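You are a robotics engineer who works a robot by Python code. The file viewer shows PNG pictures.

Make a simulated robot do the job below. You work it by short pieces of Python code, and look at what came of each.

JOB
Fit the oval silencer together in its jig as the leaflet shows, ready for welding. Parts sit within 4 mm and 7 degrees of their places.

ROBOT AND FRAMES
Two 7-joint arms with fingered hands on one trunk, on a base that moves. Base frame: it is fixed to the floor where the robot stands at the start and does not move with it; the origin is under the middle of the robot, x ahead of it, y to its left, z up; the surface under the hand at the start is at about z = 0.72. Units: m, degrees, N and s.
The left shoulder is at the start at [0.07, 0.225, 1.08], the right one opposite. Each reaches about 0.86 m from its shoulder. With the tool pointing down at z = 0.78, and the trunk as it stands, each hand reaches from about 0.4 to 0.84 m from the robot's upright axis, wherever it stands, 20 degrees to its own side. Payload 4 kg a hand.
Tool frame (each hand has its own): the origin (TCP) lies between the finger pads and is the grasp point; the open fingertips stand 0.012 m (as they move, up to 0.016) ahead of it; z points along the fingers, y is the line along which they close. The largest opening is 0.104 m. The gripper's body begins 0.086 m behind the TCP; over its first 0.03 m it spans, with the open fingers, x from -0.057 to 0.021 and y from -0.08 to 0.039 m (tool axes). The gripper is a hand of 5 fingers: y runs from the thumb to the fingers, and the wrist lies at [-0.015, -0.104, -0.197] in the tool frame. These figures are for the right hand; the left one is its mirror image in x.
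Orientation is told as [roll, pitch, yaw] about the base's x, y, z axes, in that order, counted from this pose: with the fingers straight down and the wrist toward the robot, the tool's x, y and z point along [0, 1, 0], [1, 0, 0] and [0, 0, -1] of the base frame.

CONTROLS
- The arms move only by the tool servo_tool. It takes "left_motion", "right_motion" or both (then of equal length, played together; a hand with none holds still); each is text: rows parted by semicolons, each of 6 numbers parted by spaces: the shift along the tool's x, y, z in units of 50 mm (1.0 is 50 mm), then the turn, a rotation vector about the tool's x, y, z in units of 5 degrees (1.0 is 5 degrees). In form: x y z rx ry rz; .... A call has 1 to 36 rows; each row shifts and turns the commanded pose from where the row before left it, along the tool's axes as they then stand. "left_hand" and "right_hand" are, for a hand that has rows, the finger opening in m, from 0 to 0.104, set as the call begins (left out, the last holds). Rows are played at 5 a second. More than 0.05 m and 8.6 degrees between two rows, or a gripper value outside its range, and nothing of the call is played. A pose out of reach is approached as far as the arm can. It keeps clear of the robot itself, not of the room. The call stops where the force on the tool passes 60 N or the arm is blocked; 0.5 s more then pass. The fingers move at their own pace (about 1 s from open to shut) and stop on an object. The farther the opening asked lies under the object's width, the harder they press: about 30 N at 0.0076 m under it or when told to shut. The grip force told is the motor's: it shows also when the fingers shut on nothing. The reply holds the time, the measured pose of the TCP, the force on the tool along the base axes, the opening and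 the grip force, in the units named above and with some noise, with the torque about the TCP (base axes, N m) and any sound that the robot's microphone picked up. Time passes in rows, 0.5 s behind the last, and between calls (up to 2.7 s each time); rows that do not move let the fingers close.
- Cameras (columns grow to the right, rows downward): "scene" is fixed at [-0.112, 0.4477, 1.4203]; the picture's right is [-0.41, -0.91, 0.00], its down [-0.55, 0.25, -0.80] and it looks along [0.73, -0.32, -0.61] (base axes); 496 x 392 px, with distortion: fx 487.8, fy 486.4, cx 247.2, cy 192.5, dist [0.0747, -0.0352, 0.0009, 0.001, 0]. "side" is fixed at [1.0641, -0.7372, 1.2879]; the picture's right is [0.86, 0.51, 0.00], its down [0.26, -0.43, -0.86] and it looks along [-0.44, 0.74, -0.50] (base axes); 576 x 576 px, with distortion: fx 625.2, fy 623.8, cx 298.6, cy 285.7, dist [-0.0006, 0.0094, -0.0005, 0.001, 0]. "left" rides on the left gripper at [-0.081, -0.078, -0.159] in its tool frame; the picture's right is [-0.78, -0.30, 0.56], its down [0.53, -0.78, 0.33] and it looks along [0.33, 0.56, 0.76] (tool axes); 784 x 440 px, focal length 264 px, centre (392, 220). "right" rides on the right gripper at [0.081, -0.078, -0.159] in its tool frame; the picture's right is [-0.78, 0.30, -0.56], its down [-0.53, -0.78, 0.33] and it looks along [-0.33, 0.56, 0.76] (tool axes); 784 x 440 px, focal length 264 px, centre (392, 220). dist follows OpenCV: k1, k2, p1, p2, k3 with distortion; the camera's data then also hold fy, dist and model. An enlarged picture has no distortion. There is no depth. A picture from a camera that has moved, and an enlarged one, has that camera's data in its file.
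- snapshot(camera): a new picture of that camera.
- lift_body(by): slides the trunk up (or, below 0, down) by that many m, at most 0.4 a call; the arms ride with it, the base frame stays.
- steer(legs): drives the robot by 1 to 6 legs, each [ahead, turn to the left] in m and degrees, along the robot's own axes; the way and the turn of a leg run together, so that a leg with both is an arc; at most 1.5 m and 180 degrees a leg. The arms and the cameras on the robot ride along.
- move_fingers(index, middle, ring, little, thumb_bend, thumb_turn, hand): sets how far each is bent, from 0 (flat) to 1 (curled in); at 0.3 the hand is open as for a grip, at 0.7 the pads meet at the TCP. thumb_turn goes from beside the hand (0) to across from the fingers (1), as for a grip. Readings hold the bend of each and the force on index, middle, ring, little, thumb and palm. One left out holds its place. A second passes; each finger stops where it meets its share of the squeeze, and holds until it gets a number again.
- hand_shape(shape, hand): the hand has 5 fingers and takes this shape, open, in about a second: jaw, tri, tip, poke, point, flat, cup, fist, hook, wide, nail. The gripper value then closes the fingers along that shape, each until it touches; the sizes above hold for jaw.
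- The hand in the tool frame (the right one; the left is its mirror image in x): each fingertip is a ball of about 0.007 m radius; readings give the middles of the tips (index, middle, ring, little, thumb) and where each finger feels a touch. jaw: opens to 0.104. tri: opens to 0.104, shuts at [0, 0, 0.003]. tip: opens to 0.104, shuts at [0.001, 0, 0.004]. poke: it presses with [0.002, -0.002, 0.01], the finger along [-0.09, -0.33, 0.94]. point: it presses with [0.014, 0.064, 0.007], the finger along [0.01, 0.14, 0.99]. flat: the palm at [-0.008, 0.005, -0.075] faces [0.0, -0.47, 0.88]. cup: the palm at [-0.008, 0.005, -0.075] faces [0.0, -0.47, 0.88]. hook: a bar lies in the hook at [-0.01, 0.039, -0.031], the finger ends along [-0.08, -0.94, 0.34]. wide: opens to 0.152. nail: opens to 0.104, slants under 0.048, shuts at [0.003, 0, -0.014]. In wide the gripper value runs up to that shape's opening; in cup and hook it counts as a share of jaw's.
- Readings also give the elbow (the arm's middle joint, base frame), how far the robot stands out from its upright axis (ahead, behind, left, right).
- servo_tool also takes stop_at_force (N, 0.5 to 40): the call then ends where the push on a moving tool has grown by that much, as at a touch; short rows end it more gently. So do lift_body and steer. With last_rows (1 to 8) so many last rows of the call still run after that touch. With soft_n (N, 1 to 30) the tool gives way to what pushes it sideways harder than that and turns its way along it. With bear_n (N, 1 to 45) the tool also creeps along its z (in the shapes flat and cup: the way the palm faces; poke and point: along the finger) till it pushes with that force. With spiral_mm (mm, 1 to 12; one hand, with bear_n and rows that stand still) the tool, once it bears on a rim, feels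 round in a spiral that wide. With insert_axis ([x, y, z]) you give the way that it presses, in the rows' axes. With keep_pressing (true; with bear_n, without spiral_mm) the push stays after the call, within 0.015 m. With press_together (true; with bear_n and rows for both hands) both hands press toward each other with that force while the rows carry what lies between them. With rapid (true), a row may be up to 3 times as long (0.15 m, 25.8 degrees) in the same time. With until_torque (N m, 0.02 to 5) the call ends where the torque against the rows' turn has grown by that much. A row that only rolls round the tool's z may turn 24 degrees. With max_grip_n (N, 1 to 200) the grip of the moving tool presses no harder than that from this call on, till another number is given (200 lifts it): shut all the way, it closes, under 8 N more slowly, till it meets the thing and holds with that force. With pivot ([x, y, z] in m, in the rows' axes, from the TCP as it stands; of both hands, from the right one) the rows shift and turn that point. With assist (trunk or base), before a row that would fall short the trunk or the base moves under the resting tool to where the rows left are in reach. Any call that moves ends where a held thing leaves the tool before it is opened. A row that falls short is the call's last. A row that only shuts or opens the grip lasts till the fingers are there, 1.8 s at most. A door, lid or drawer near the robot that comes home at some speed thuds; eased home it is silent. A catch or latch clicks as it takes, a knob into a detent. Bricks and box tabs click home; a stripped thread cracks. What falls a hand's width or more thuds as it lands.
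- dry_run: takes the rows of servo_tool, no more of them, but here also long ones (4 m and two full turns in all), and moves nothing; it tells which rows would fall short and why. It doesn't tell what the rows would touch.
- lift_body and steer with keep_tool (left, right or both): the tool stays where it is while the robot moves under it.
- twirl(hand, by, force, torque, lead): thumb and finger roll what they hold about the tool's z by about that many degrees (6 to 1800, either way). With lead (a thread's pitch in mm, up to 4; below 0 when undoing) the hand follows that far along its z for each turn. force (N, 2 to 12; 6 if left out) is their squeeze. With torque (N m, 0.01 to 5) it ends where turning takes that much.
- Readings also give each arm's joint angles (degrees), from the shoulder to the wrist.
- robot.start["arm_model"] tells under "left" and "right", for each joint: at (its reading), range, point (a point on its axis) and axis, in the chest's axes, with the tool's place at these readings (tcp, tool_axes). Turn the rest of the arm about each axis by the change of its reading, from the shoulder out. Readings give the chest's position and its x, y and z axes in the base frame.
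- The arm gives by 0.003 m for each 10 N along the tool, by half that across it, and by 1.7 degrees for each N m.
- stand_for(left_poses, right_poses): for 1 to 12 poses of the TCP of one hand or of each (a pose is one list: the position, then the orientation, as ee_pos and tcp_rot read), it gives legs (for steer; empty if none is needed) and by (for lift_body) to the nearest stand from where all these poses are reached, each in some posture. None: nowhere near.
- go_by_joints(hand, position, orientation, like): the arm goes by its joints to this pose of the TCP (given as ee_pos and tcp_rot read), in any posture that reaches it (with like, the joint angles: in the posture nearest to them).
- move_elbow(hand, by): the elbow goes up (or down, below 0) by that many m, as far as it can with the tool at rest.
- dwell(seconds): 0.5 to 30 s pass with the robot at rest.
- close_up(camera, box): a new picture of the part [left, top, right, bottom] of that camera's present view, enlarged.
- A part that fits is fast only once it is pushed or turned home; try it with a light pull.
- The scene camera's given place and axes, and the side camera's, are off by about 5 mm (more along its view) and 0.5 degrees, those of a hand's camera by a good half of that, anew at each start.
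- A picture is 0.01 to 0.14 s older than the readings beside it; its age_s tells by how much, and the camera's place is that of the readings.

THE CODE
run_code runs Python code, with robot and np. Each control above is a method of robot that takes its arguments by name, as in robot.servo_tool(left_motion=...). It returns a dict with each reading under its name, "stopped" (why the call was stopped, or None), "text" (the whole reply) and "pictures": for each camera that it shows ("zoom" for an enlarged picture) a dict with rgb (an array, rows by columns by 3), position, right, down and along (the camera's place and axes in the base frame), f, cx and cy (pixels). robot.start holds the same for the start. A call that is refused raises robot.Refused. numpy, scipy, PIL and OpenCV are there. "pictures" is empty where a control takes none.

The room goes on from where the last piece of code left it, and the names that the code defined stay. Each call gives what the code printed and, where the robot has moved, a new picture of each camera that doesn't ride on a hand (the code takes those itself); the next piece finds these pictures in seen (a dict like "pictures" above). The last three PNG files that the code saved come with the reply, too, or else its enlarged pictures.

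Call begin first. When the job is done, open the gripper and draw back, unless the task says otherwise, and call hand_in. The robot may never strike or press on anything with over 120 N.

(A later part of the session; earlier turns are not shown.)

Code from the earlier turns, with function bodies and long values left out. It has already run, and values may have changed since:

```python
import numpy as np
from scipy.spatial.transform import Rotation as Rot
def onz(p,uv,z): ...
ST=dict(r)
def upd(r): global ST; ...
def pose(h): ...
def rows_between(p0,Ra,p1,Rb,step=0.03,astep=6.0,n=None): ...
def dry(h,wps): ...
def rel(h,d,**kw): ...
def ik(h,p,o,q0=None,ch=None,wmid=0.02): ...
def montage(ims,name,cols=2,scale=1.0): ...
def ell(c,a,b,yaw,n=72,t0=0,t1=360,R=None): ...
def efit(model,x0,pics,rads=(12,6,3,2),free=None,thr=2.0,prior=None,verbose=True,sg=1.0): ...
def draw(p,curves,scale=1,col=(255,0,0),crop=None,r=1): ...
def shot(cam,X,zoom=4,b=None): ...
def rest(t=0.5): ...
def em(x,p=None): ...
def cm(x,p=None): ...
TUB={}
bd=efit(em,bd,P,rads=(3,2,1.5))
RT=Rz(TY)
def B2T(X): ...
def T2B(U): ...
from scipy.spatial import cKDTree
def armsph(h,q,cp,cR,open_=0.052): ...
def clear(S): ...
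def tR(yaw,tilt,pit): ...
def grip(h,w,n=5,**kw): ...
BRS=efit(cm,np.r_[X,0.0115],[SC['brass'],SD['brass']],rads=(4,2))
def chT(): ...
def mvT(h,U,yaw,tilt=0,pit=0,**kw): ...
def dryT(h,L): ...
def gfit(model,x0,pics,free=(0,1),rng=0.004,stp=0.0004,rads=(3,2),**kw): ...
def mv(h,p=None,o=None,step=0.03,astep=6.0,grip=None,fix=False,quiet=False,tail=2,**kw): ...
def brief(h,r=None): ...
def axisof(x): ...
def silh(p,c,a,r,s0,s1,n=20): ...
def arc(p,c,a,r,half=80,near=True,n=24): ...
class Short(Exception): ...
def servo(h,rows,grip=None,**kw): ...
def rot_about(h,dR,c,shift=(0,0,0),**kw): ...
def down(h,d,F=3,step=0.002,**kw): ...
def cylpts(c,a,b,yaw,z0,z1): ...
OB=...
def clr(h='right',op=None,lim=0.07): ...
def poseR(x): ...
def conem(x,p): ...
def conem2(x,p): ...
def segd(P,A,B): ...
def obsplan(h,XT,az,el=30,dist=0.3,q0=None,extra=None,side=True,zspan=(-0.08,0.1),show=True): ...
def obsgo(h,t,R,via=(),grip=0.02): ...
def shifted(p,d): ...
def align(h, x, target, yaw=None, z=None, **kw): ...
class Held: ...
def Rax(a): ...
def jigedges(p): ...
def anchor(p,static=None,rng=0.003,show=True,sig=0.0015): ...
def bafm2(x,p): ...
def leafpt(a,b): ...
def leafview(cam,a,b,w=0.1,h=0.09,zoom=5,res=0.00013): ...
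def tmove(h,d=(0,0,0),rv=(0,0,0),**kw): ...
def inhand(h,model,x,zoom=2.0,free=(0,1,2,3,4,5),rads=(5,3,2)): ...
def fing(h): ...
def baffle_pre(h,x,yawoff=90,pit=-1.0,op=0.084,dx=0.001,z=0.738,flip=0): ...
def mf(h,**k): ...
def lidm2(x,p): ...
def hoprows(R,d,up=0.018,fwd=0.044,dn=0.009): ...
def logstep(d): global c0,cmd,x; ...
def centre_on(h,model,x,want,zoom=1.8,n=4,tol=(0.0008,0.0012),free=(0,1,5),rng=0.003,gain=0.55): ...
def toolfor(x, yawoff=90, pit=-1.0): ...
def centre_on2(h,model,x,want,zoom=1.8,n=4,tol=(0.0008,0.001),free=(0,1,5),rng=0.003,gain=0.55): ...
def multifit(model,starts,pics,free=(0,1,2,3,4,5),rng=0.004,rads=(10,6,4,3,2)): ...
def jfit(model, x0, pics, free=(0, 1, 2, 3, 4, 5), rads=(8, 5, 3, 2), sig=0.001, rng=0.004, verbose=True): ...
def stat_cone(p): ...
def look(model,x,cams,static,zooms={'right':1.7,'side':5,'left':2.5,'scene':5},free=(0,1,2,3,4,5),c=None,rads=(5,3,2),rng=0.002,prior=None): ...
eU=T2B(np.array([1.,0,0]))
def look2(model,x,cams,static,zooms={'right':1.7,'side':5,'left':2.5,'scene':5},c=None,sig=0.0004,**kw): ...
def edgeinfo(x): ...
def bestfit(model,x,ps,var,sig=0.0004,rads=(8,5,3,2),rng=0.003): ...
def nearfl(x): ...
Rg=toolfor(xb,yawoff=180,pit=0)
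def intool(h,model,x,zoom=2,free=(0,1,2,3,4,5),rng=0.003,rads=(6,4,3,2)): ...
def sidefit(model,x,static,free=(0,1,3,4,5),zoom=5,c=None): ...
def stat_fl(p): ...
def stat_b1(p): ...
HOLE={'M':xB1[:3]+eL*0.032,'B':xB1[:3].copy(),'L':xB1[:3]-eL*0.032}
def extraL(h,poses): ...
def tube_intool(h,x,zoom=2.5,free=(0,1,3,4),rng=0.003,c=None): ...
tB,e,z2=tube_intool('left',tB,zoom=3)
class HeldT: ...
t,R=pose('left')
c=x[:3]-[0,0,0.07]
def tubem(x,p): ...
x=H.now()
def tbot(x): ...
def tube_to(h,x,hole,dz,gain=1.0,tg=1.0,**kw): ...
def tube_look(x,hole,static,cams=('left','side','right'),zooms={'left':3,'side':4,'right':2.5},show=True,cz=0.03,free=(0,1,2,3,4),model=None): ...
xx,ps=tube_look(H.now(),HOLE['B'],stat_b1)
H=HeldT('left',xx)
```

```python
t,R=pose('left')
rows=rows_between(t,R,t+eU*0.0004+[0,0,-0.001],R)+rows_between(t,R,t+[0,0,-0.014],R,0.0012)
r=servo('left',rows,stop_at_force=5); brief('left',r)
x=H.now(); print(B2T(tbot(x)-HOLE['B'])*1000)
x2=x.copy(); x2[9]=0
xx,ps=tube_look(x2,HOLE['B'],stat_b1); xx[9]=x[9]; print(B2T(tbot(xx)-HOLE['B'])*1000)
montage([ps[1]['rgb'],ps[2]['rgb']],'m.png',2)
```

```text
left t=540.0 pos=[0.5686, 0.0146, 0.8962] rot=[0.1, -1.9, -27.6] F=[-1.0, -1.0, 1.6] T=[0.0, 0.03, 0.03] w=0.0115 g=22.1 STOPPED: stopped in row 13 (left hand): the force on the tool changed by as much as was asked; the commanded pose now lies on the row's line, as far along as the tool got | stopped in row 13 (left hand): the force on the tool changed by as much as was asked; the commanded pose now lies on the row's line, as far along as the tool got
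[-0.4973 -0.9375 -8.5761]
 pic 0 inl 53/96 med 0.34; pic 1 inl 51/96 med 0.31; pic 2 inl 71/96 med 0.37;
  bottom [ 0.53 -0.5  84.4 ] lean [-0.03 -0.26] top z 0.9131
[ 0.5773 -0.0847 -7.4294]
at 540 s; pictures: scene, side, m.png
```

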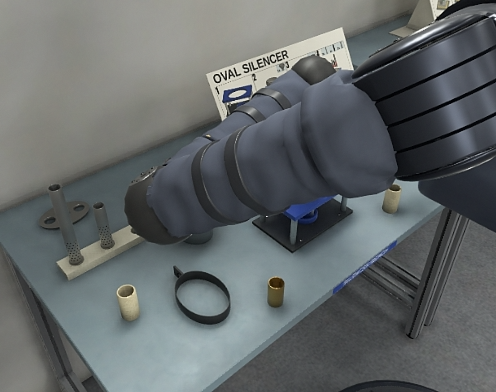

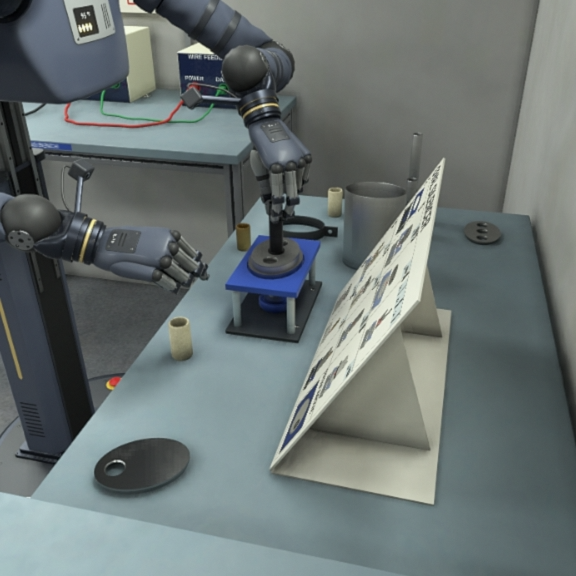

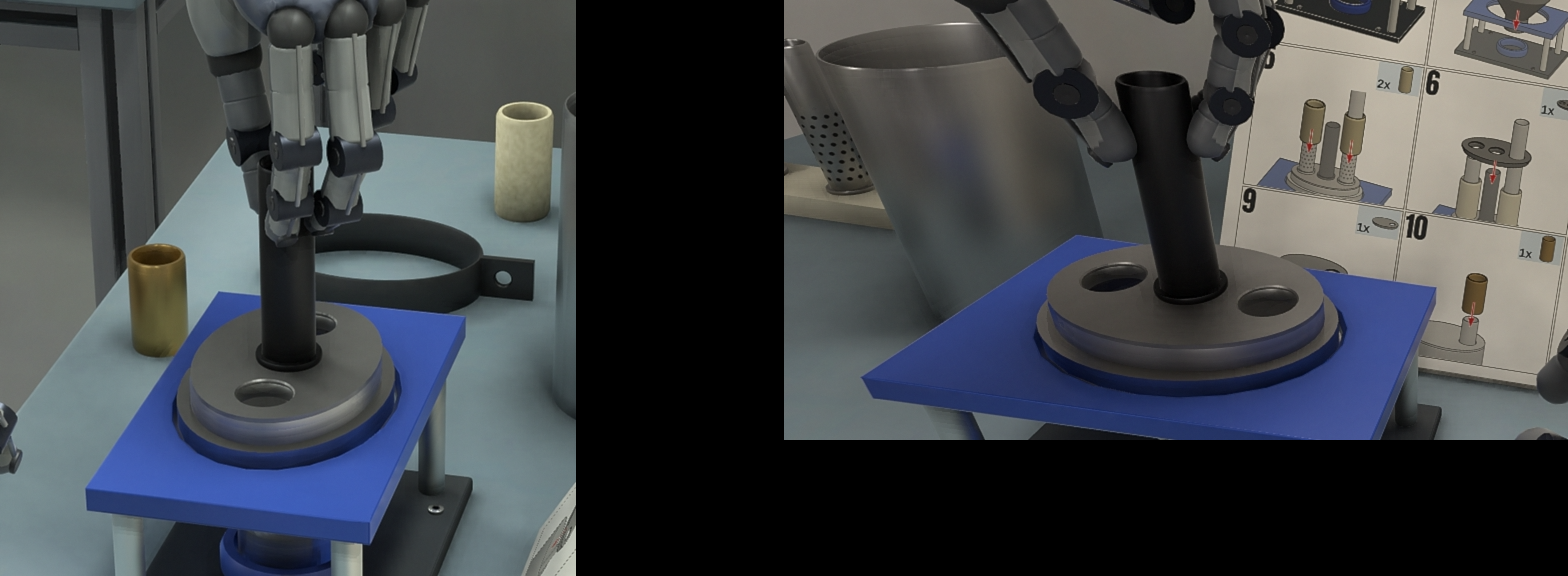

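```python
tBj=xx.copy(); LEN={'B':0.092}
r=grip('left',0.044,n=5); fing('left')
rel('left',[0,0,0.05],step=0.01,stop_at_force=3)
OB['tubeB']=cylpts(B2T(HOLE['B']),0.0105,0.0105,0,0.83,0.913)
mvT('left',(0.57,-0.08,1.0),-35,step=0.025)
dryT('left',[((0.738,0.265,0.99),-15),((0.738,0.265,0.897),-15),((0.738,0.265,1.09),-15),((0.547,-0.19,1.10),-30),((0.547,-0.19,0.99),-30)])
mvT('left',(0.72,0.24,1.0),-15,step=0.03)
mvT('left',(0.737,0.265,0.935),-15,fix=True); clr('left')
tL=np.r_[TUB['L'][:3],0,0,0.0105,0.0094,0.0789+0.092,0.0134,0]
tL,e,z=tube_intool('left',tL,zoom=2.2,c=tL[:3]-[0,0,0.05])
z2=shot('side',HOLE['B']+[0,0,0.04],5)
montage([draw(z,tubem(tL,z)),z2['rgb']],'m.png',2)
```

```text
ff [0.0, 0.0, 0.0, 0.0, 0.0, 0.1] bend [0.53, 0.53, 0.95, 0.96, 0.53, 1.0] I[-8.6, 28.9, 3.5]/None M[7.5, 29.1, 4.2]/None T[1.0, -30.8, 2.3]/None
left t=544.7 pos=[0.5697, 0.0157, 0.9457] rot=[0.1, -1.9, -27.6] F=[0.1, 0.23, -0.48] T=[-0.01, -0.01, 0.02] w=0.0434 g=0.1
left t=546.1 pos=[0.5659, 0.096, 1.0015] rot=[0.1, 0.1, -17.2] F=[-0.12, -0.11, 0.0] T=[-0.02, 0.03, 0.01] w=0.0434 g=0.0
every row is in reach
left t=549.1 pos=[0.6152, 0.4459, 1.0001] rot=[0.3, 0.1, 2.4] F=[0.0, 0.54, 0.51] T=[-0.03, 0.0, 0.0] w=0.0434 g=0.1
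left t=551.8 pos=[0.6223, 0.475, 0.9355] rot=[-0.5, -0.1, 2.4] F=[-0.41, 0.2, -0.16] T=[0.0, -0.03, 0.01] w=0.0434 g=0.1
  T [0.7368 0.2646 0.9355] elbow [0.34 0.4  1.13] q [51, 58, -52, 86, 67, -55, 7] {'tubeL': (0.018, 4)}
 pic 0 inl 56/96 med 0.26;
  top in tool [ 0.07 -2.14 23.43] axis [-0.019 -0.006 -1.   ] tilt [-0.44 -0.58]
at 552 s; pictures: scene, side, m.png
```

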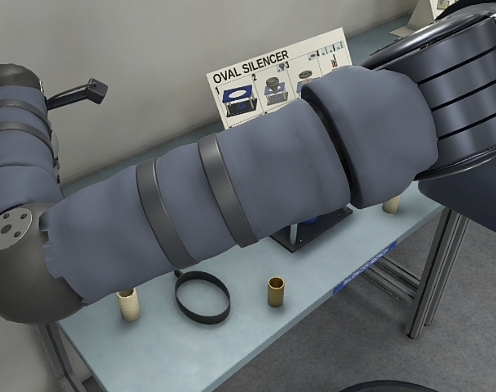

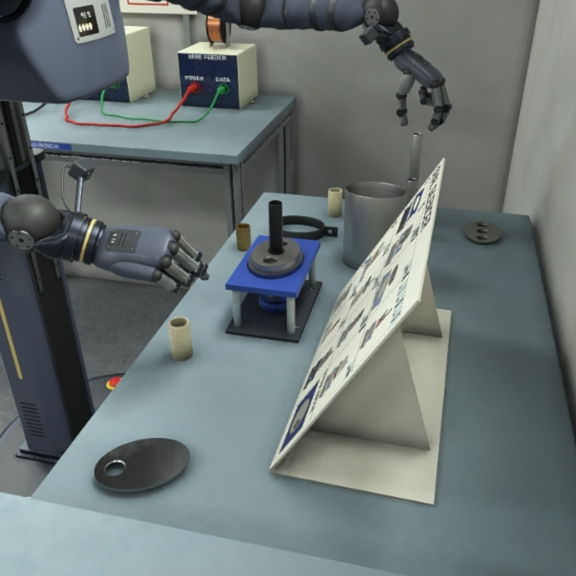

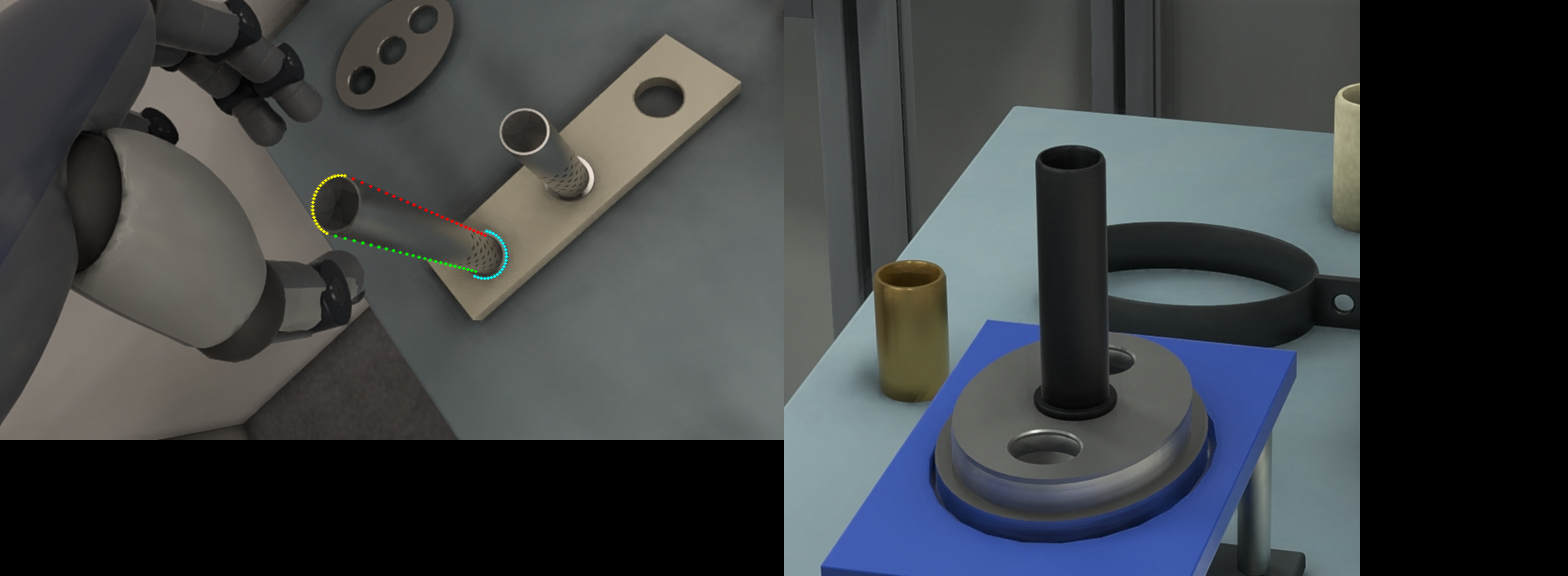

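```python
def tube_pick(h,x,e,depth=0.016,F=24,zoom=2.2):
    t,R=pose(h); mv(h,t+R@np.array([e[0],e[1]-0.001,e[2]+depth]),R,step=0.006,stop_at_force=4)
    x,e,z=tube_intool(h,x,zoom=zoom,c=x[:3]-[0,0,0.05])
    if abs(e[0])>0.0012 or abs(e[1]-0.001)>0.0015:
        tmove(h,np.array([e[0],e[1]-0.001,0])*0.6,quiet=True); x,e,z=tube_intool(h,x,zoom=zoom,c=x[:3]-[0,0,0.05])
    r=grip(h,0.0,n=6,max_grip_n=F); brief(h,r); fing(h)
    r=rel(h,[0,0,0.025],step=0.004,stop_at_force=12); fing(h)
    x=x.copy(); x[2]+=0.025
    return tube_intool(h,x,zoom=zoom,c=x[:3]-[0,0,0.05],rng=0.004)
tL,e,z=tube_pick('left',tL,e,depth=0.018)
montage([draw(z,tubem(tL,z))],'m.png',1)
```

```text
left t=554.1 pos=[0.6193, 0.4757, 0.8957] rot=[-0.6, 0.0, 2.4] F=[0.29, 0.5, 0.07] T=[0.03, 0.03, -0.04] w=0.0434 g=0.1
 pic 0 inl 61/96 med 0.41;
  top in tool [ -0.43   1.84 -16.36] axis [-0.034 -0.013 -0.999] tilt [-0.66 -1.35]
left t=556.5 pos=[0.6195, 0.4759, 0.8955] rot=[-0.5, 0.0, 2.4] F=[0.06, 0.04, -0.05] T=[0.0, 0.01, -0.02] w=0.0115 g=16.6
  ff [8.9, 12.9, 0.0, 0.0, 16.2, 0.0] bend [0.68, 0.65, 1.0, 1.0, 0.64, 1.0] I[-7.4, 9.7, 3.6]/[-5.2, 8.4, 4.1] M[7.8, 14.1, 4.8]/[6.0, 10.1, 4.2] T[0.6, -15.9, 2.9]/[0.0, -12.0, 2.6]
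left t=558.5 pos=[0.6194, 0.4757, 0.9193] rot=[-0.6, 0.0, 2.4] F=[0.25, 0.08, -1.5] T=[0.02, -0.02, -0.03] w=0.0101 g=24.0
  ff [12.3, 18.7, 0.1, 0.1, 22.8, 0.0] bend [0.68, 0.65, 1.0, 1.0, 0.65, 1.0] I[-7.4, 9.7, 3.6]/[-5.4, 7.8, 3.5] M[9.6, 14.1, 3.3]/[6.5, 10.1, 4.1] T[-0.6, -16.0, 2.5]/[-1.2, -9.8, 2.8]
 pic 0 inl 42/96 med 0.29;
  top in tool [  0.42   0.13 -17.77] axis [-0.024 -0.029 -0.999] tilt [-1.62 -0.85]
at 559 s; pictures: scene, side, m.png
```

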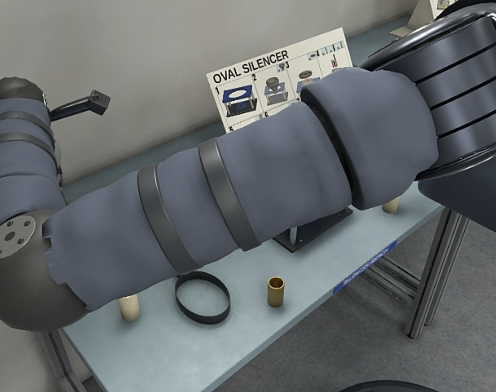

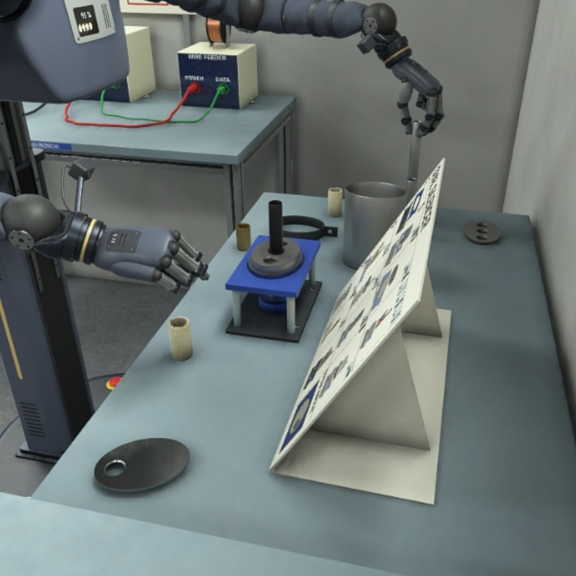

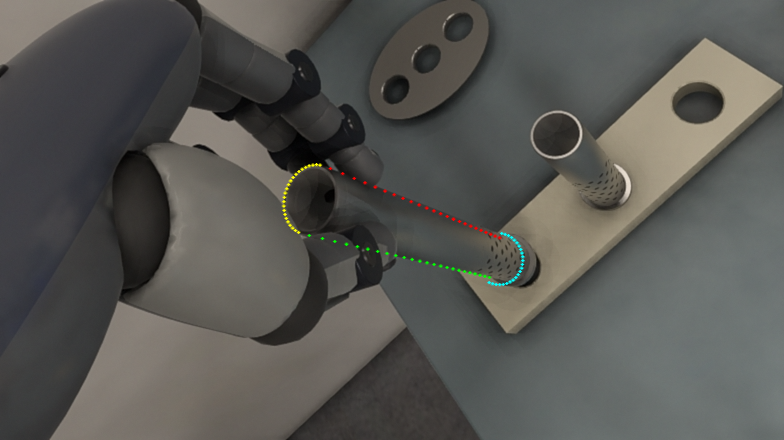

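```python
tL[9]=0.0918+0.092; H=HeldT('left',tL)
t,R=pose('left'); mv('left',np.r_[t[:2],1.08],R,step=0.025)
dryT('left',[((0.62,-0.02,1.10),-30),((0.59,-0.19,1.10),-35),((0.547,-0.19,1.09),-35),((0.547,-0.19,0.985),-35)])
mvT('left',(0.62,-0.02,1.10),-30,step=0.022); clr('left')
mvT('left',(0.59,-0.19,1.10),-35,step=0.022); clr('left'); fing('left')
x=H.now(); print(B2T(tbot(x)))
ps=[anchor(shot('side',tbot(x)+[0,0,0.0],2.5),stat_b1),anchor(shot('right',tbot(x),1.5),stat_b1)]
xx=gfit(tubem,x,ps,free=(0,1,2,3,4),rng=0.005,stp=0.0005,rads=(12,8,5,3,2)); print(xx,B2T(tbot(xx)))
montage([draw(p,tubem(xx,p)) for p in ps],'m.png',2)
```

```text
left t=560.5 pos=[0.6182, 0.4738, 1.081] rot=[-0.6, 0.0, 2.4] F=[-0.49, 0.25, -1.62] T=[0.0, 0.02, 0.04] w=0.0104 g=24.2
every row is in reach
left t=564.5 pos=[0.5976, 0.1681, 1.0996] rot=[0.1, 0.2, -12.3] F=[-0.06, -0.35, -0.97] T=[-0.01, 0.0, -0.02] w=0.0000 g=14.3 STOPPED: stopped in row 16 (left hand): the held thing left the tool; the commanded pose is now the measured one | heard: thud | stopped in row 16 (left hand): the held thing left the tool; the commanded pose is now the measured one
  T [ 0.6205 -0.0205  1.0996] elbow [0.45 0.31 1.16] q [71, 36, -56, 119, 60, -90, 40] {}
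left t=567.0 pos=[0.6209, -0.0014, 1.0998] rot=[0.3, 0.0, -17.3] F=[0.14, -0.2, 0.22] T=[-0.03, 0.01, -0.03] w=0.0000 g=24.1
  T [ 0.5914 -0.1891  1.0998] elbow [0.52 0.16 1.16] q [77, 9, -64, 108, 52, -94, 51] {}
  ff [0.0, 0.0, 0.0, 0.0, 0.0, 0.0] bend [0.72, 0.75, 1.0, 1.0, 0.73, 1.0] I[-5.7, 0.4, 1.7]/None M[9.8, -7.7, -3.3]/None T[0.9, 10.0, -3.5]/None
[ 0.5991 -0.1875  0.9339]
 pic 0 inl 218/408 med 0.45;
   anchor side [ 1.89 -4.09  2.64]
 pic 0 inl 277/408 med 0.24;
   anchor right [-0.07 -0.15 -1.18]
Traceback (most recent call last):
  File "code134", line 8, in <module>
    xx=gfit(tubem,x,ps,free=(0,1,2,3,4),rng=0.005,stp=0.0005,rads=(12,8,5,3,2)); print(xx,B2T(tbot(xx)))
  File "code45", line 22, in gfit
    return efit(model,gsearch(model,x0,pics,rng=rng,stp=stp),pics,rads=rads,free=free,**kw)
  File "code20", line 61, in efit
    s=least_squares(f,x[free],loss='cauchy',f_scale=max(0.5,rad/5),x_scale='jac',max_nfev=30); x[free]=s.x
  File "code20", line 57, in f
    out.append((((pj(pics[k],C)-E)*nr).sum(1))[ok])
                  ~~~~~~~~~~~~~^~
ValueError: operands could not be broadcast together with shapes (5,2) (24,2)
at 567 s; pictures: scene, side, 1102_zoom.png, 1104_zoom.png
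```

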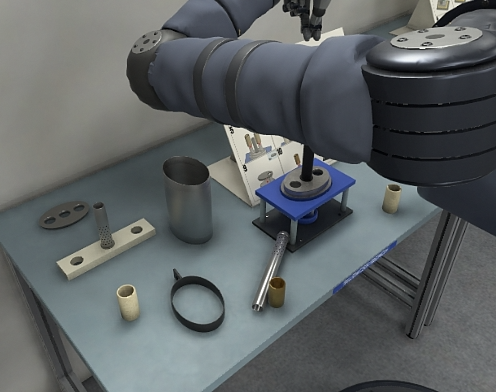

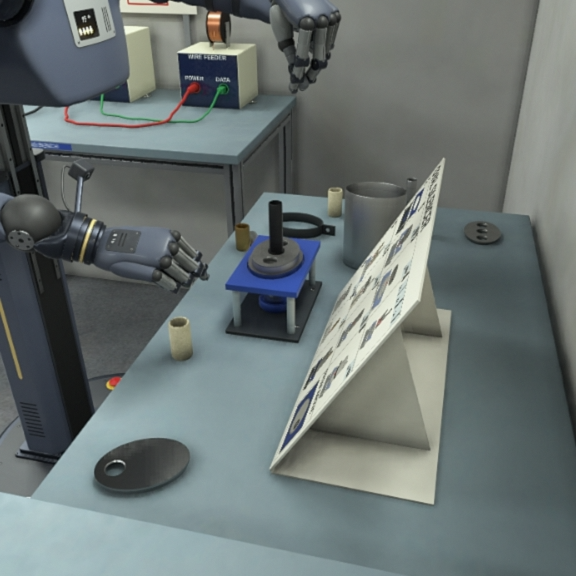

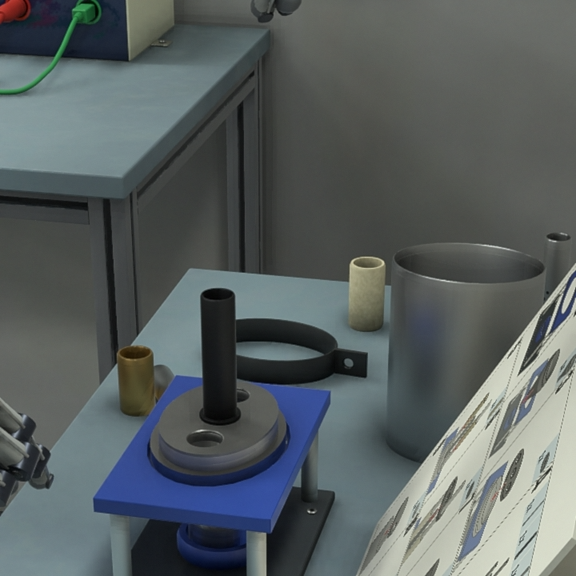

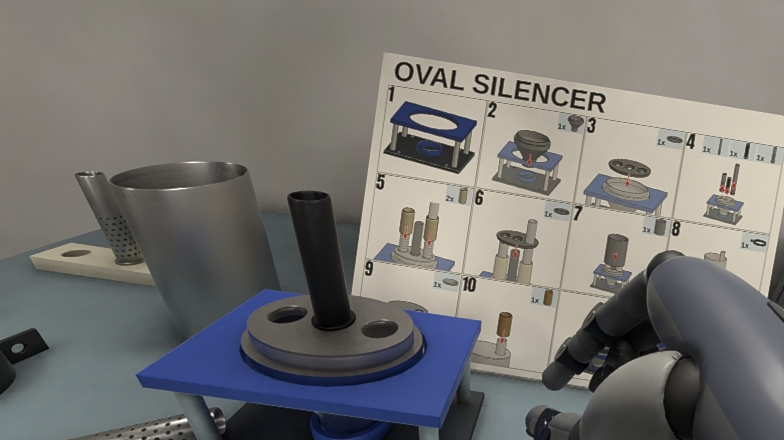

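```python
r=grip('left',0.05,n=2,max_grip_n=14)
c=T2B(np.array([0.49,0.02,0.73]))
ps=[shot('scene',c,2.5),shot('right',c,1.5)]
mvT('left',(0.56,0.02,1.0),0,step=0.03); clr('left')
ps.append(shot('left',c,1.5))
montage([p['rgb'] for p in ps],'m.png',2)
```

```text
left t=570.8 pos=[0.5284, 0.1864, 1.0002] rot=[-0.2, -0.1, 17.4] F=[-0.45, 0.15, -0.04] T=[0.04, 0.03, 0.0] w=0.0502 g=0.0
  T [0.56   0.0179 1.0002] elbow [0.42 0.33 1.11] q [60, 41, -66, 135, 38, -102, 77] {}
at 571 s; pictures: scene, side, m.png
```

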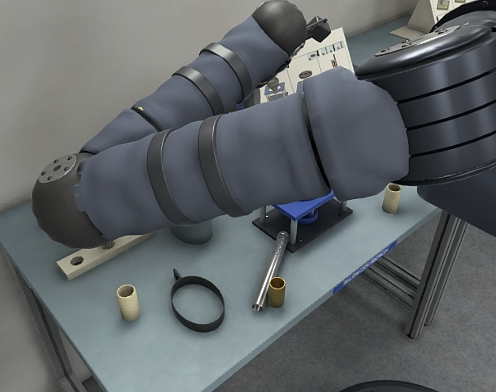

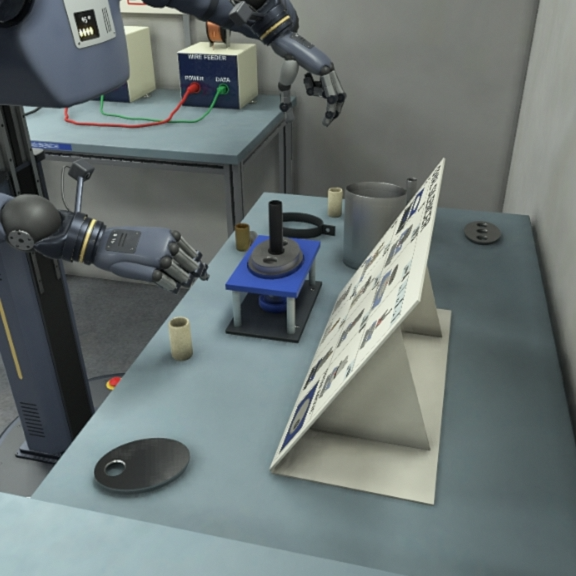

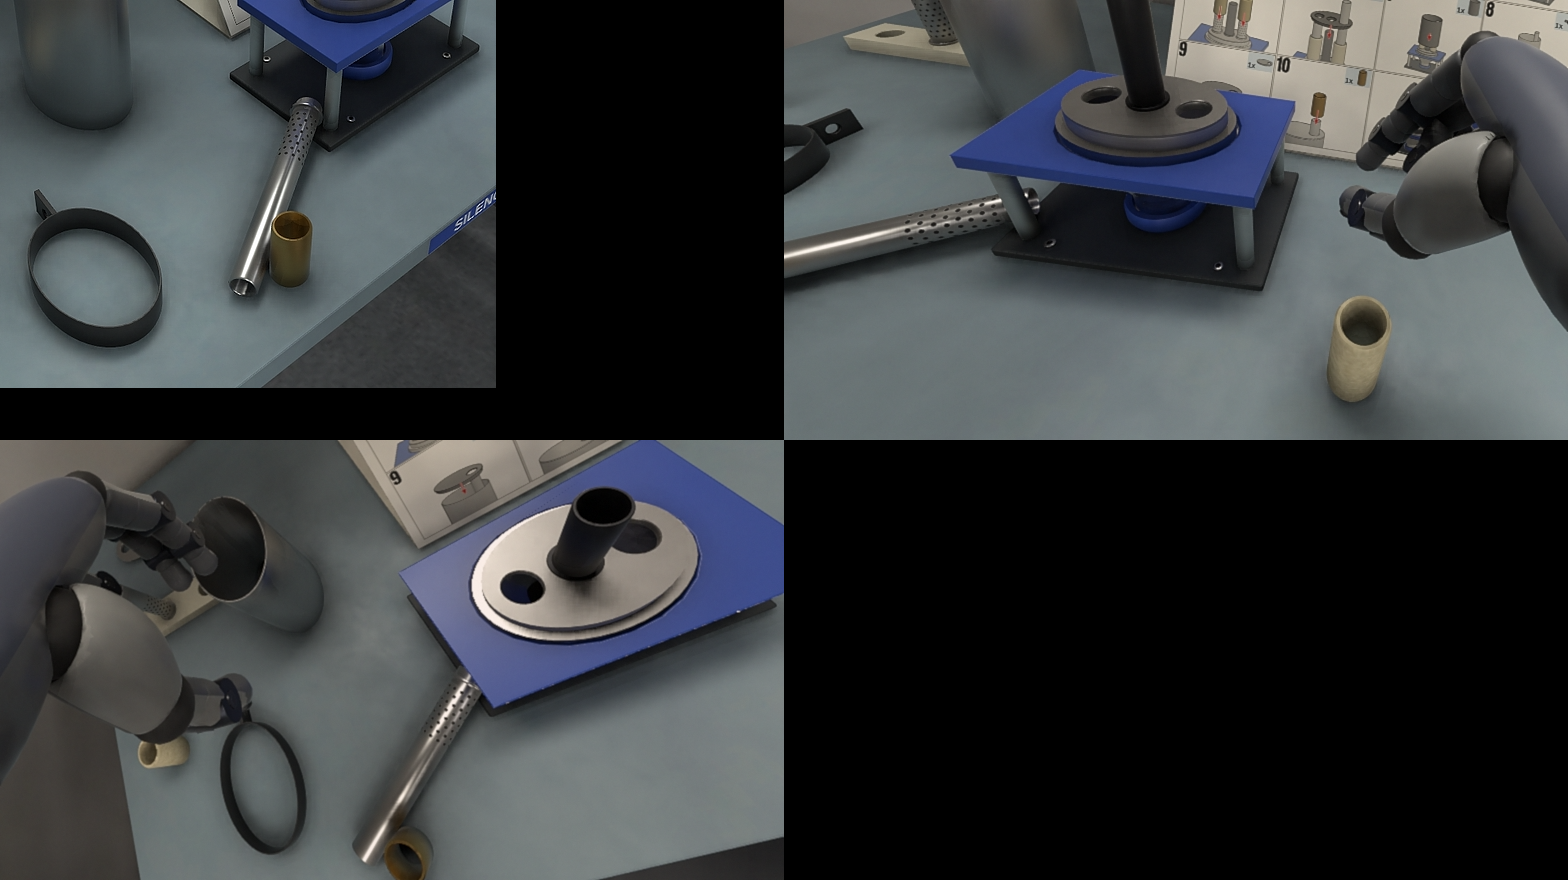

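```python
print(bd, BRS)
A_=onz(ps[0],[[242,288]],0.731); B_=onz(ps[0],[[308,103]],0.742); print(B2T(np.ravel(A_)),B2T(np.ravel(B_)),np.linalg.norm(A_-B_))
A2=onz(ps[2],[[365,415]],0.731); print(B2T(np.ravel(A2)))
```

```text
[ 0.4471  0.2885  0.7445  0.0573  0.0415 18.6721] [0.3907 0.17   0.771  0.0122]
[0.4279 0.0839 0.731 ] [ 0.5239 -0.0766  0.742 ] 0.18738522934118607
[0.4281 0.0821 0.731 ]
at 571 s; pictures: none, as the robot has not moved
```

```python
def lying(x,p):
    A=x[:3]; a=A-x[3:6]; a/=np.linalg.norm(a); L=x[6]
    return silh(p,A,a,0.0106,-L+0.05,-0.004,30)+[ell(A,0.0104,0.0104,0,24,R=Rot.align_vectors([a],[[0,0,1]])[0].as_matrix())]
ps=[anchor(shot('scene',c,3),stat_b1),anchor(shot('left',c,1.8),stat_b1),anchor(shot('right',c,1.5),stat_b1)]
xy=np.r_[A_,B_,0.184]
xy=efit(lying,xy,ps,free=(0,1,2,3,5),rads=(8,5,3,2)); aL=(xy[:3]-xy[3:6])/np.linalg.norm(xy[:3]-xy[3:6]); print(B2T(xy[:3]),B2T(xy[:3]-aL*0.184),B2T(aL))
brs=gfit(cm,BRS,ps[:2],rng=0.006); print(BRS,brs,B2T(brs[:3]))
def bandm(x,p=None): return em(x)
bd2=gfit(em,bd,ps[:2],free=(0,1,5),rng=0.02,stp=0.001,rads=(8,5,3,2)); print(bd2,B2T(bd2[:3]))
montage([draw(p,lying(xy,p)+cm(brs)+em(bd2)) for p in ps],'m.png',2)
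```

```text
pic 0 inl 36/408 med 0.27;
   anchor scene [-0.17 -0.29  0.06]
 pic 0 inl 185/358 med 0.39;
   anchor left [ 0.38 -0.31 -0.45]
 pic 0 inl 277/408 med 0.20;
   anchor right [-0.   -0.1  -1.15]
 pic 0 inl 49/84 med 0.48; pic 1 inl 38/84 med 0.21; pic 2 inl 30/84 med 0.33;
[0.4282 0.0837 0.7312] [ 0.521  -0.0746  0.7443] [-0.5042  0.8606 -0.0713]
 pic 0 inl 48/48 med 0.22; pic 1 inl 21/48 med 0.60;
[0.3907 0.17   0.771  0.0122] [0.3894 0.1692 0.771  0.0122] [0.4223 0.0435 0.771 ]
 pic 0 inl 58/90 med 0.19; pic 1 inl 18/90 med 1.21;
[ 0.4341  0.3008  0.7445  0.0573  0.0415 10.6123] [0.5048 0.1555 0.7445]
at 571 s; pictures: m.png
```

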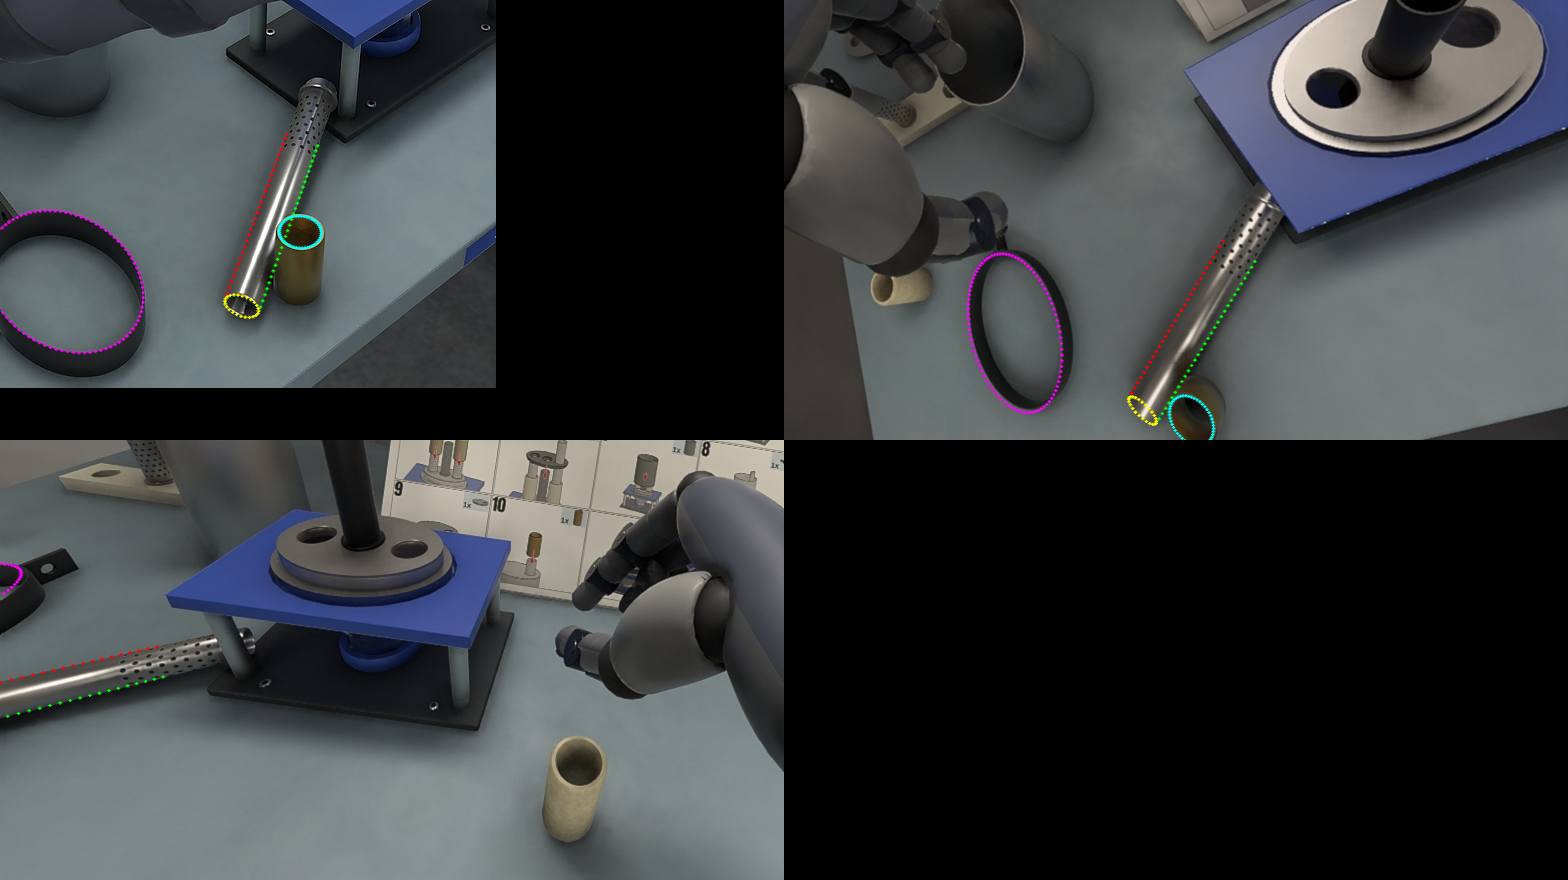

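```python
BRS=brs.copy(); bd=bd2.copy()
G=xy[:3]-aL*0.08; GT=B2T(G); yawG=np.degrees(np.arctan2(-B2T(aL)[0],B2T(aL)[1])); print(GT,yawG)
def ikT(h,U,yaw,tilt=0,pit=0,q0=None,op=0.03):
    q,e,ea,pts=ik(h,T2B(np.array(U,float)),RT@tR(yaw,tilt,pit),q0); S=armsph(h,q,*chT(),op)[0]; c=clear(S)
    for k,P in OB.items(): c[k]=cKDTree(P).query(S[:,:3])[0]-S[:,3]
    print(np.round(U,3),yaw,tilt,pit,'q',q.round(0),'e %.4f'%e,'elb',B2T(pts[3]).round(2),{k:(float(round(v.min(),3)),int(v.argmin())) for k,v in c.items() if v.min()<0.04}); return q
q=ikT('right',GT,yawG,4,q0=[20,30,-40,120,30,-80,10])
for psi in (0,-20,-40,-60):
    for q0 in ([20,30,-40,120,30,-80,10],[-20,30,-10,130,20,-30,0]):
        ikT('right',(0.5465,-0.19,0.925),psi,90,q0=q0)
```

```text
[0.4686 0.0149 0.7369] 30.363472356803868
[0.469 0.015 0.737] 30.363472356803868 4 0 q [ 20.  10. -74. 100.  -3. -67.  50.] e 0.0000 elb [ 0.31 -0.36  0.92] {'table': (0.004, 1), 'jig': (0.033, 11), 'brass': (0.025, 4)}
[ 0.546 -0.19   0.925] 0 90 0 q [-15.  17.  -2. 108. 104. -46.   3.] e 0.0000 elb [ 0.13 -0.42  0.92] {'tubeB': (0.027, 1)}
[ 0.546 -0.19   0.925] 0 90 0 q [-15.  17.  -2. 108. 104. -46.   3.] e 0.0000 elb [ 0.13 -0.42  0.92] {'tubeB': (0.027, 1)}
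[ 0.546 -0.19   0.925] -20 90 0 q [-25.  16.  -8. 117. 102. -19.  -1.] e 0.0000 elb [ 0.08 -0.41  0.93] {'tubeB': (0.021, 4)}
[ 0.546 -0.19   0.925] -20 90 0 q [-10.  46. -39. 117.  78.  18.  41.] e 0.0000 elb [ 0.17 -0.55  0.99] {'tubeB': (0.021, 4)}
[ 0.546 -0.19   0.925] -40 90 0 q [-26.  20. -24. 120.  90.  17.   6.] e 0.0000 elb [ 0.07 -0.43  0.94] {'tubeB': (0.012, 4)}
[ 0.546 -0.19   0.925] -40 90 0 q [-25.  22. -26. 120.  91.  20.   6.] e 0.0000 elb [ 0.08 -0.44  0.94] {'tubeB': (0.012, 4)}
[ 0.546 -0.19   0.925] -60 90 0 q [-28.   6. -29. 118.  81.  35.   0.] e 0.0001 elb [ 0.05 -0.35  0.93] {'tubeB': (0.004, 4)}
[ 0.546 -0.19   0.925] -60 90 0 q [-22.  15. -37. 118.  89.  47.  -1.] e 0.0000 elb [ 0.09 -0.4   0.92] {'tubeB': (0.004, 4)}
at 571 s; pictures: none, as the robot has not moved
```

```python
mvT('left',(0.66,0.24,1.0),-10,step=0.03); clr('left')
t,R=pose('right')
wps=[(T2B(np.array([0.44,-0.29,0.92])),RT@tR(10,10,-10)),(T2B(np.array([0.43,-0.15,0.93])),RT@tR(20,0,0)),(T2B(np.array([0.45,0.0,0.90])),RT@tR(yawG,0,0)),(G+[0,0,0.05],RT@tR(yawG,0,0)),(G,RT@tR(yawG,0,0))]
print(dry('right',wps))
for p_,R_ in wps[:3]:
    mv('right',p_,R_,step=0.025); clr('right')
r=upd(robot.hand_shape(shape='tri',hand='right'))
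Rg=np.c_[aL,np.cross([0,0,-1.],aL)/np.linalg.norm(np.cross([0,0,-1.],aL)),[0,0,0]]; Rg[:,2]=np.cross(Rg[:,0],Rg[:,1]); print(Rg,RT@tR(yawG,0,0))
```

```text
left t=573.1 pos=[0.557, 0.4284, 0.9978] rot=[-0.1, 0.0, 7.7] F=[0.2, 0.23, -0.31] T=[-0.03, -0.03, 0.03] w=0.0502 g=0.0
  T [0.6605 0.2399 0.9978] elbow [0.29 0.43 1.17] q [55, 71, -56, 110, 64, -62, 29] {}
right hand would fall short: row 2, 3, 4, 5, 6, 7 (row 2: joint 4 at its end (1 is at the shoulder); short by 0.036 m and 15.0 degrees; another posture of the arm reaches the last pose; with assist the robot looks for a place from which the rows are in reach)
right fingertips at the last pose, as now bent (base frame): [[0.449, 0.166, 0.733], [0.445, 0.148, 0.784], [0.455, 0.134, 0.792], [0.464, 0.125, 0.799], [0.433, 0.146, 0.734]]
right t=574.4 pos=[0.5256, -0.1498, 0.8883] rot=[20.8, -17.1, 17.9] F=[0.0, -0.2, -0.2] T=[0.02, -0.02, -0.04] w=0.0090 g=0.0 | right hand out of reach, approached as far as the arm can: row 4 (row 4: joint 4 at its end (1 is at the shoulder); short by 0.012 m and 4.0 degrees)
Traceback (most recent call last):
  File "code139", line 6, in <module>
    mv('right',p_,R_,step=0.025); clr('right')
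    ~~^^^^^^^^^^^^^^^^^^^^^^^^^^
  File "code45", line 32, in mv
    r=servo(h,rows[i:i+36],grip,**kw)
  File "code54", line 8, in servo
    brief(h,r); raise Short(r['text'].split('\n')[-1])
                ^^^^^^^^^^^^^^^^^^^^^^^^^^^^^^^^^^^^^^
Short: chest axes: [[0.952, 0.3062, 0.0], [-0.3062, 0.952, -0.0001], [0.0, 0.0001, 1.0]]
at 574 s; pictures: scene, side
```

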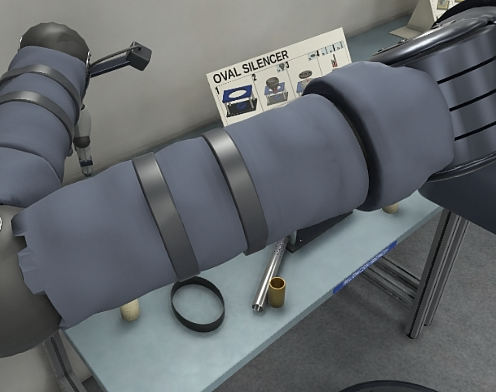

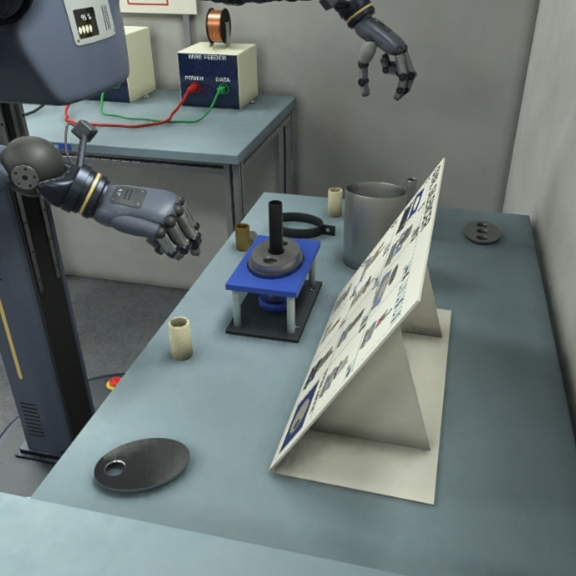

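```python
r=upd(robot.lift_body(by=0.10)); rest(); print(ST['chest position']); clr('right'); clr('left')
def path(h,wps,step=0.025,show=True,**kw):
    # table-frame waypoints (U,yaw,tilt,pit); dry run first
    W=[(T2B(np.array(w[0],float)),w[1] if isinstance(w[1],np.ndarray) else RT@tR(*(list(w[1:])+[0,0])[:3])) for w in wps]
    txt=dry(h,W).split('\n')[0]
    if 'every row' not in txt: raise Short(txt)
    for p_,R_ in W:
        r=mv(h,p_,R_,step=step,quiet=True,**kw)
        if r['stopped']: brief(h,r); raise Short('stopped: '+str(r['stopped']))
        if show: clr(h)
    return r
dryT('right',[((0.47,-0.26,0.99),25,15),((0.47,-0.12,0.98),25,0),((0.47,0.0,0.90),yawG),(GT,yawG,4)])
dryT('right',[((0.47,-0.26,0.99),25,15),((0.47,-0.12,0.98),25,0),((0.47,0.0,0.90),yawG),((0.46,0.03,0.85),yawG),((0.45,0.0,0.98),10,45),((0.45,-0.05,1.0),0,90),((0.46,-0.19,1.0),0,90),((0.5465,-0.19,0.97),0,90),((0.5465,-0.19,0.92),0,90)])
```

```text
[0.1468, -0.0561, 1.3277]
  T [ 0.4564 -0.301   0.989 ] elbow [ 0.01 -0.47  1.1 ] q [-43, 26, 7, 144, 27, -41, 21] {}
  T [0.6609 0.2402 1.0977] elbow [0.3  0.44 1.28] q [58, 72, -57, 110, 64, -62, 29] {}
every row is in reach
every row is in reach
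at 577 s; pictures: scene, side
```

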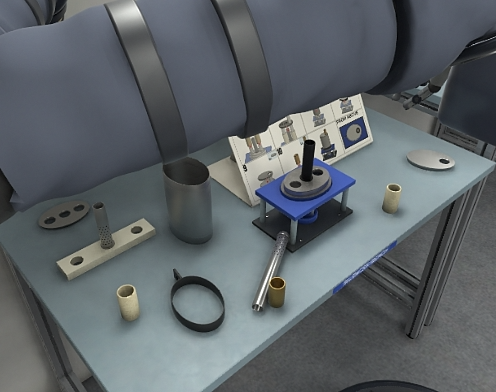

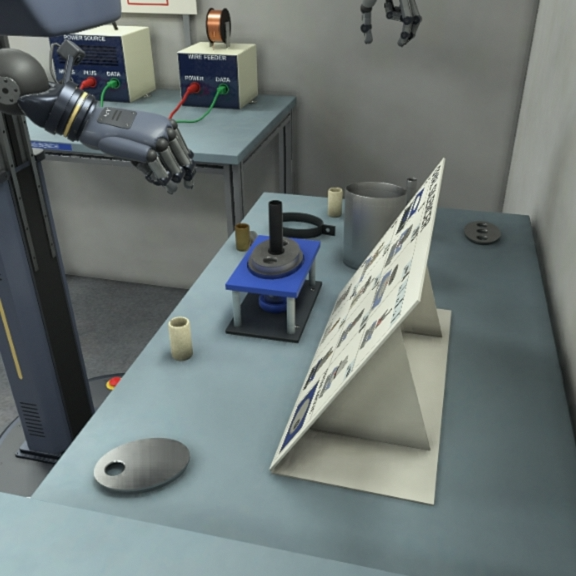

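```python
path('right',[((0.47,-0.26,0.99),25,15),((0.47,-0.12,0.98),25,0),((0.47,0.01,0.90),yawG)])
r=upd(robot.hand_shape(shape='tri',hand='right'))
yv=np.cross([0,0,-1.],aL); yv/=np.linalg.norm(yv); Rg=np.c_[aL,yv,np.cross(aL,yv)]; print(Rg,RT@tR(yawG,0,0))
mv('right',G-Rg[:,2]*0.06,Rg,grip=0.046,step=0.02,fix=True); clr('right')
z=shot('right',G,1.3); xy2=gfit(lying,xy,[z],free=(0,1,3),rng=0.003,stp=0.0005,rads=(5,3,2))
t,R=pose('right'); a2=(xy2[:3]-xy2[3:6])/np.linalg.norm(xy2[:3]-xy2[3:6]); print(R.T@(xy2[:3]-a2*0.08-t)*1000,R.T@a2)
montage([draw(z,lying(xy2,z)),shot('scene',G,3)['rgb']],'m.png',2)
```

```text
T [ 0.4682 -0.2608  0.9913] elbow [ 0.17 -0.55  1.08] q [-11, 43, -10, 139, 44, -71, 20] {}
  T [ 0.4712 -0.1207  0.9787] elbow [ 0.24 -0.4   1.01] q [5, 16, -47, 135, -2, -93, 26] {}
  T [0.4692 0.0119 0.9018] elbow [ 0.24 -0.32  1.  ] q [7, 1, -59, 109, -12, -79, 30] {}
[[-0.7408  0.6696  0.0529]
 [ 0.6679  0.7427 -0.0477]
 [-0.0713  0.     -0.9975]] [[-0.7427  0.6696  0.    ]
 [ 0.6696  0.7427  0.    ]
 [ 0.      0.     -1.    ]]
right t=586.3 pos=[0.4389, 0.1593, 0.7965] rot=[-4.1, -0.3, 48.1] F=[0.07, 0.37, -0.33] T=[0.0, -0.01, 0.02] w=0.0457 g=0.1
  T [0.4665 0.0191 0.7965] elbow [ 0.23 -0.31  1.01] q [5, 1, -62, 91, -20, -63, 36] {'table': (0.066, 0), 'jig': (0.064, 3), 'brass': (0.027, 4)}
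 pic 0 inl 50/84 med 0.31;
[-0.6452  0.4359 59.8576] [ 1.      0.0059 -0.0004]
at 586 s; pictures: scene, side, m.png
```

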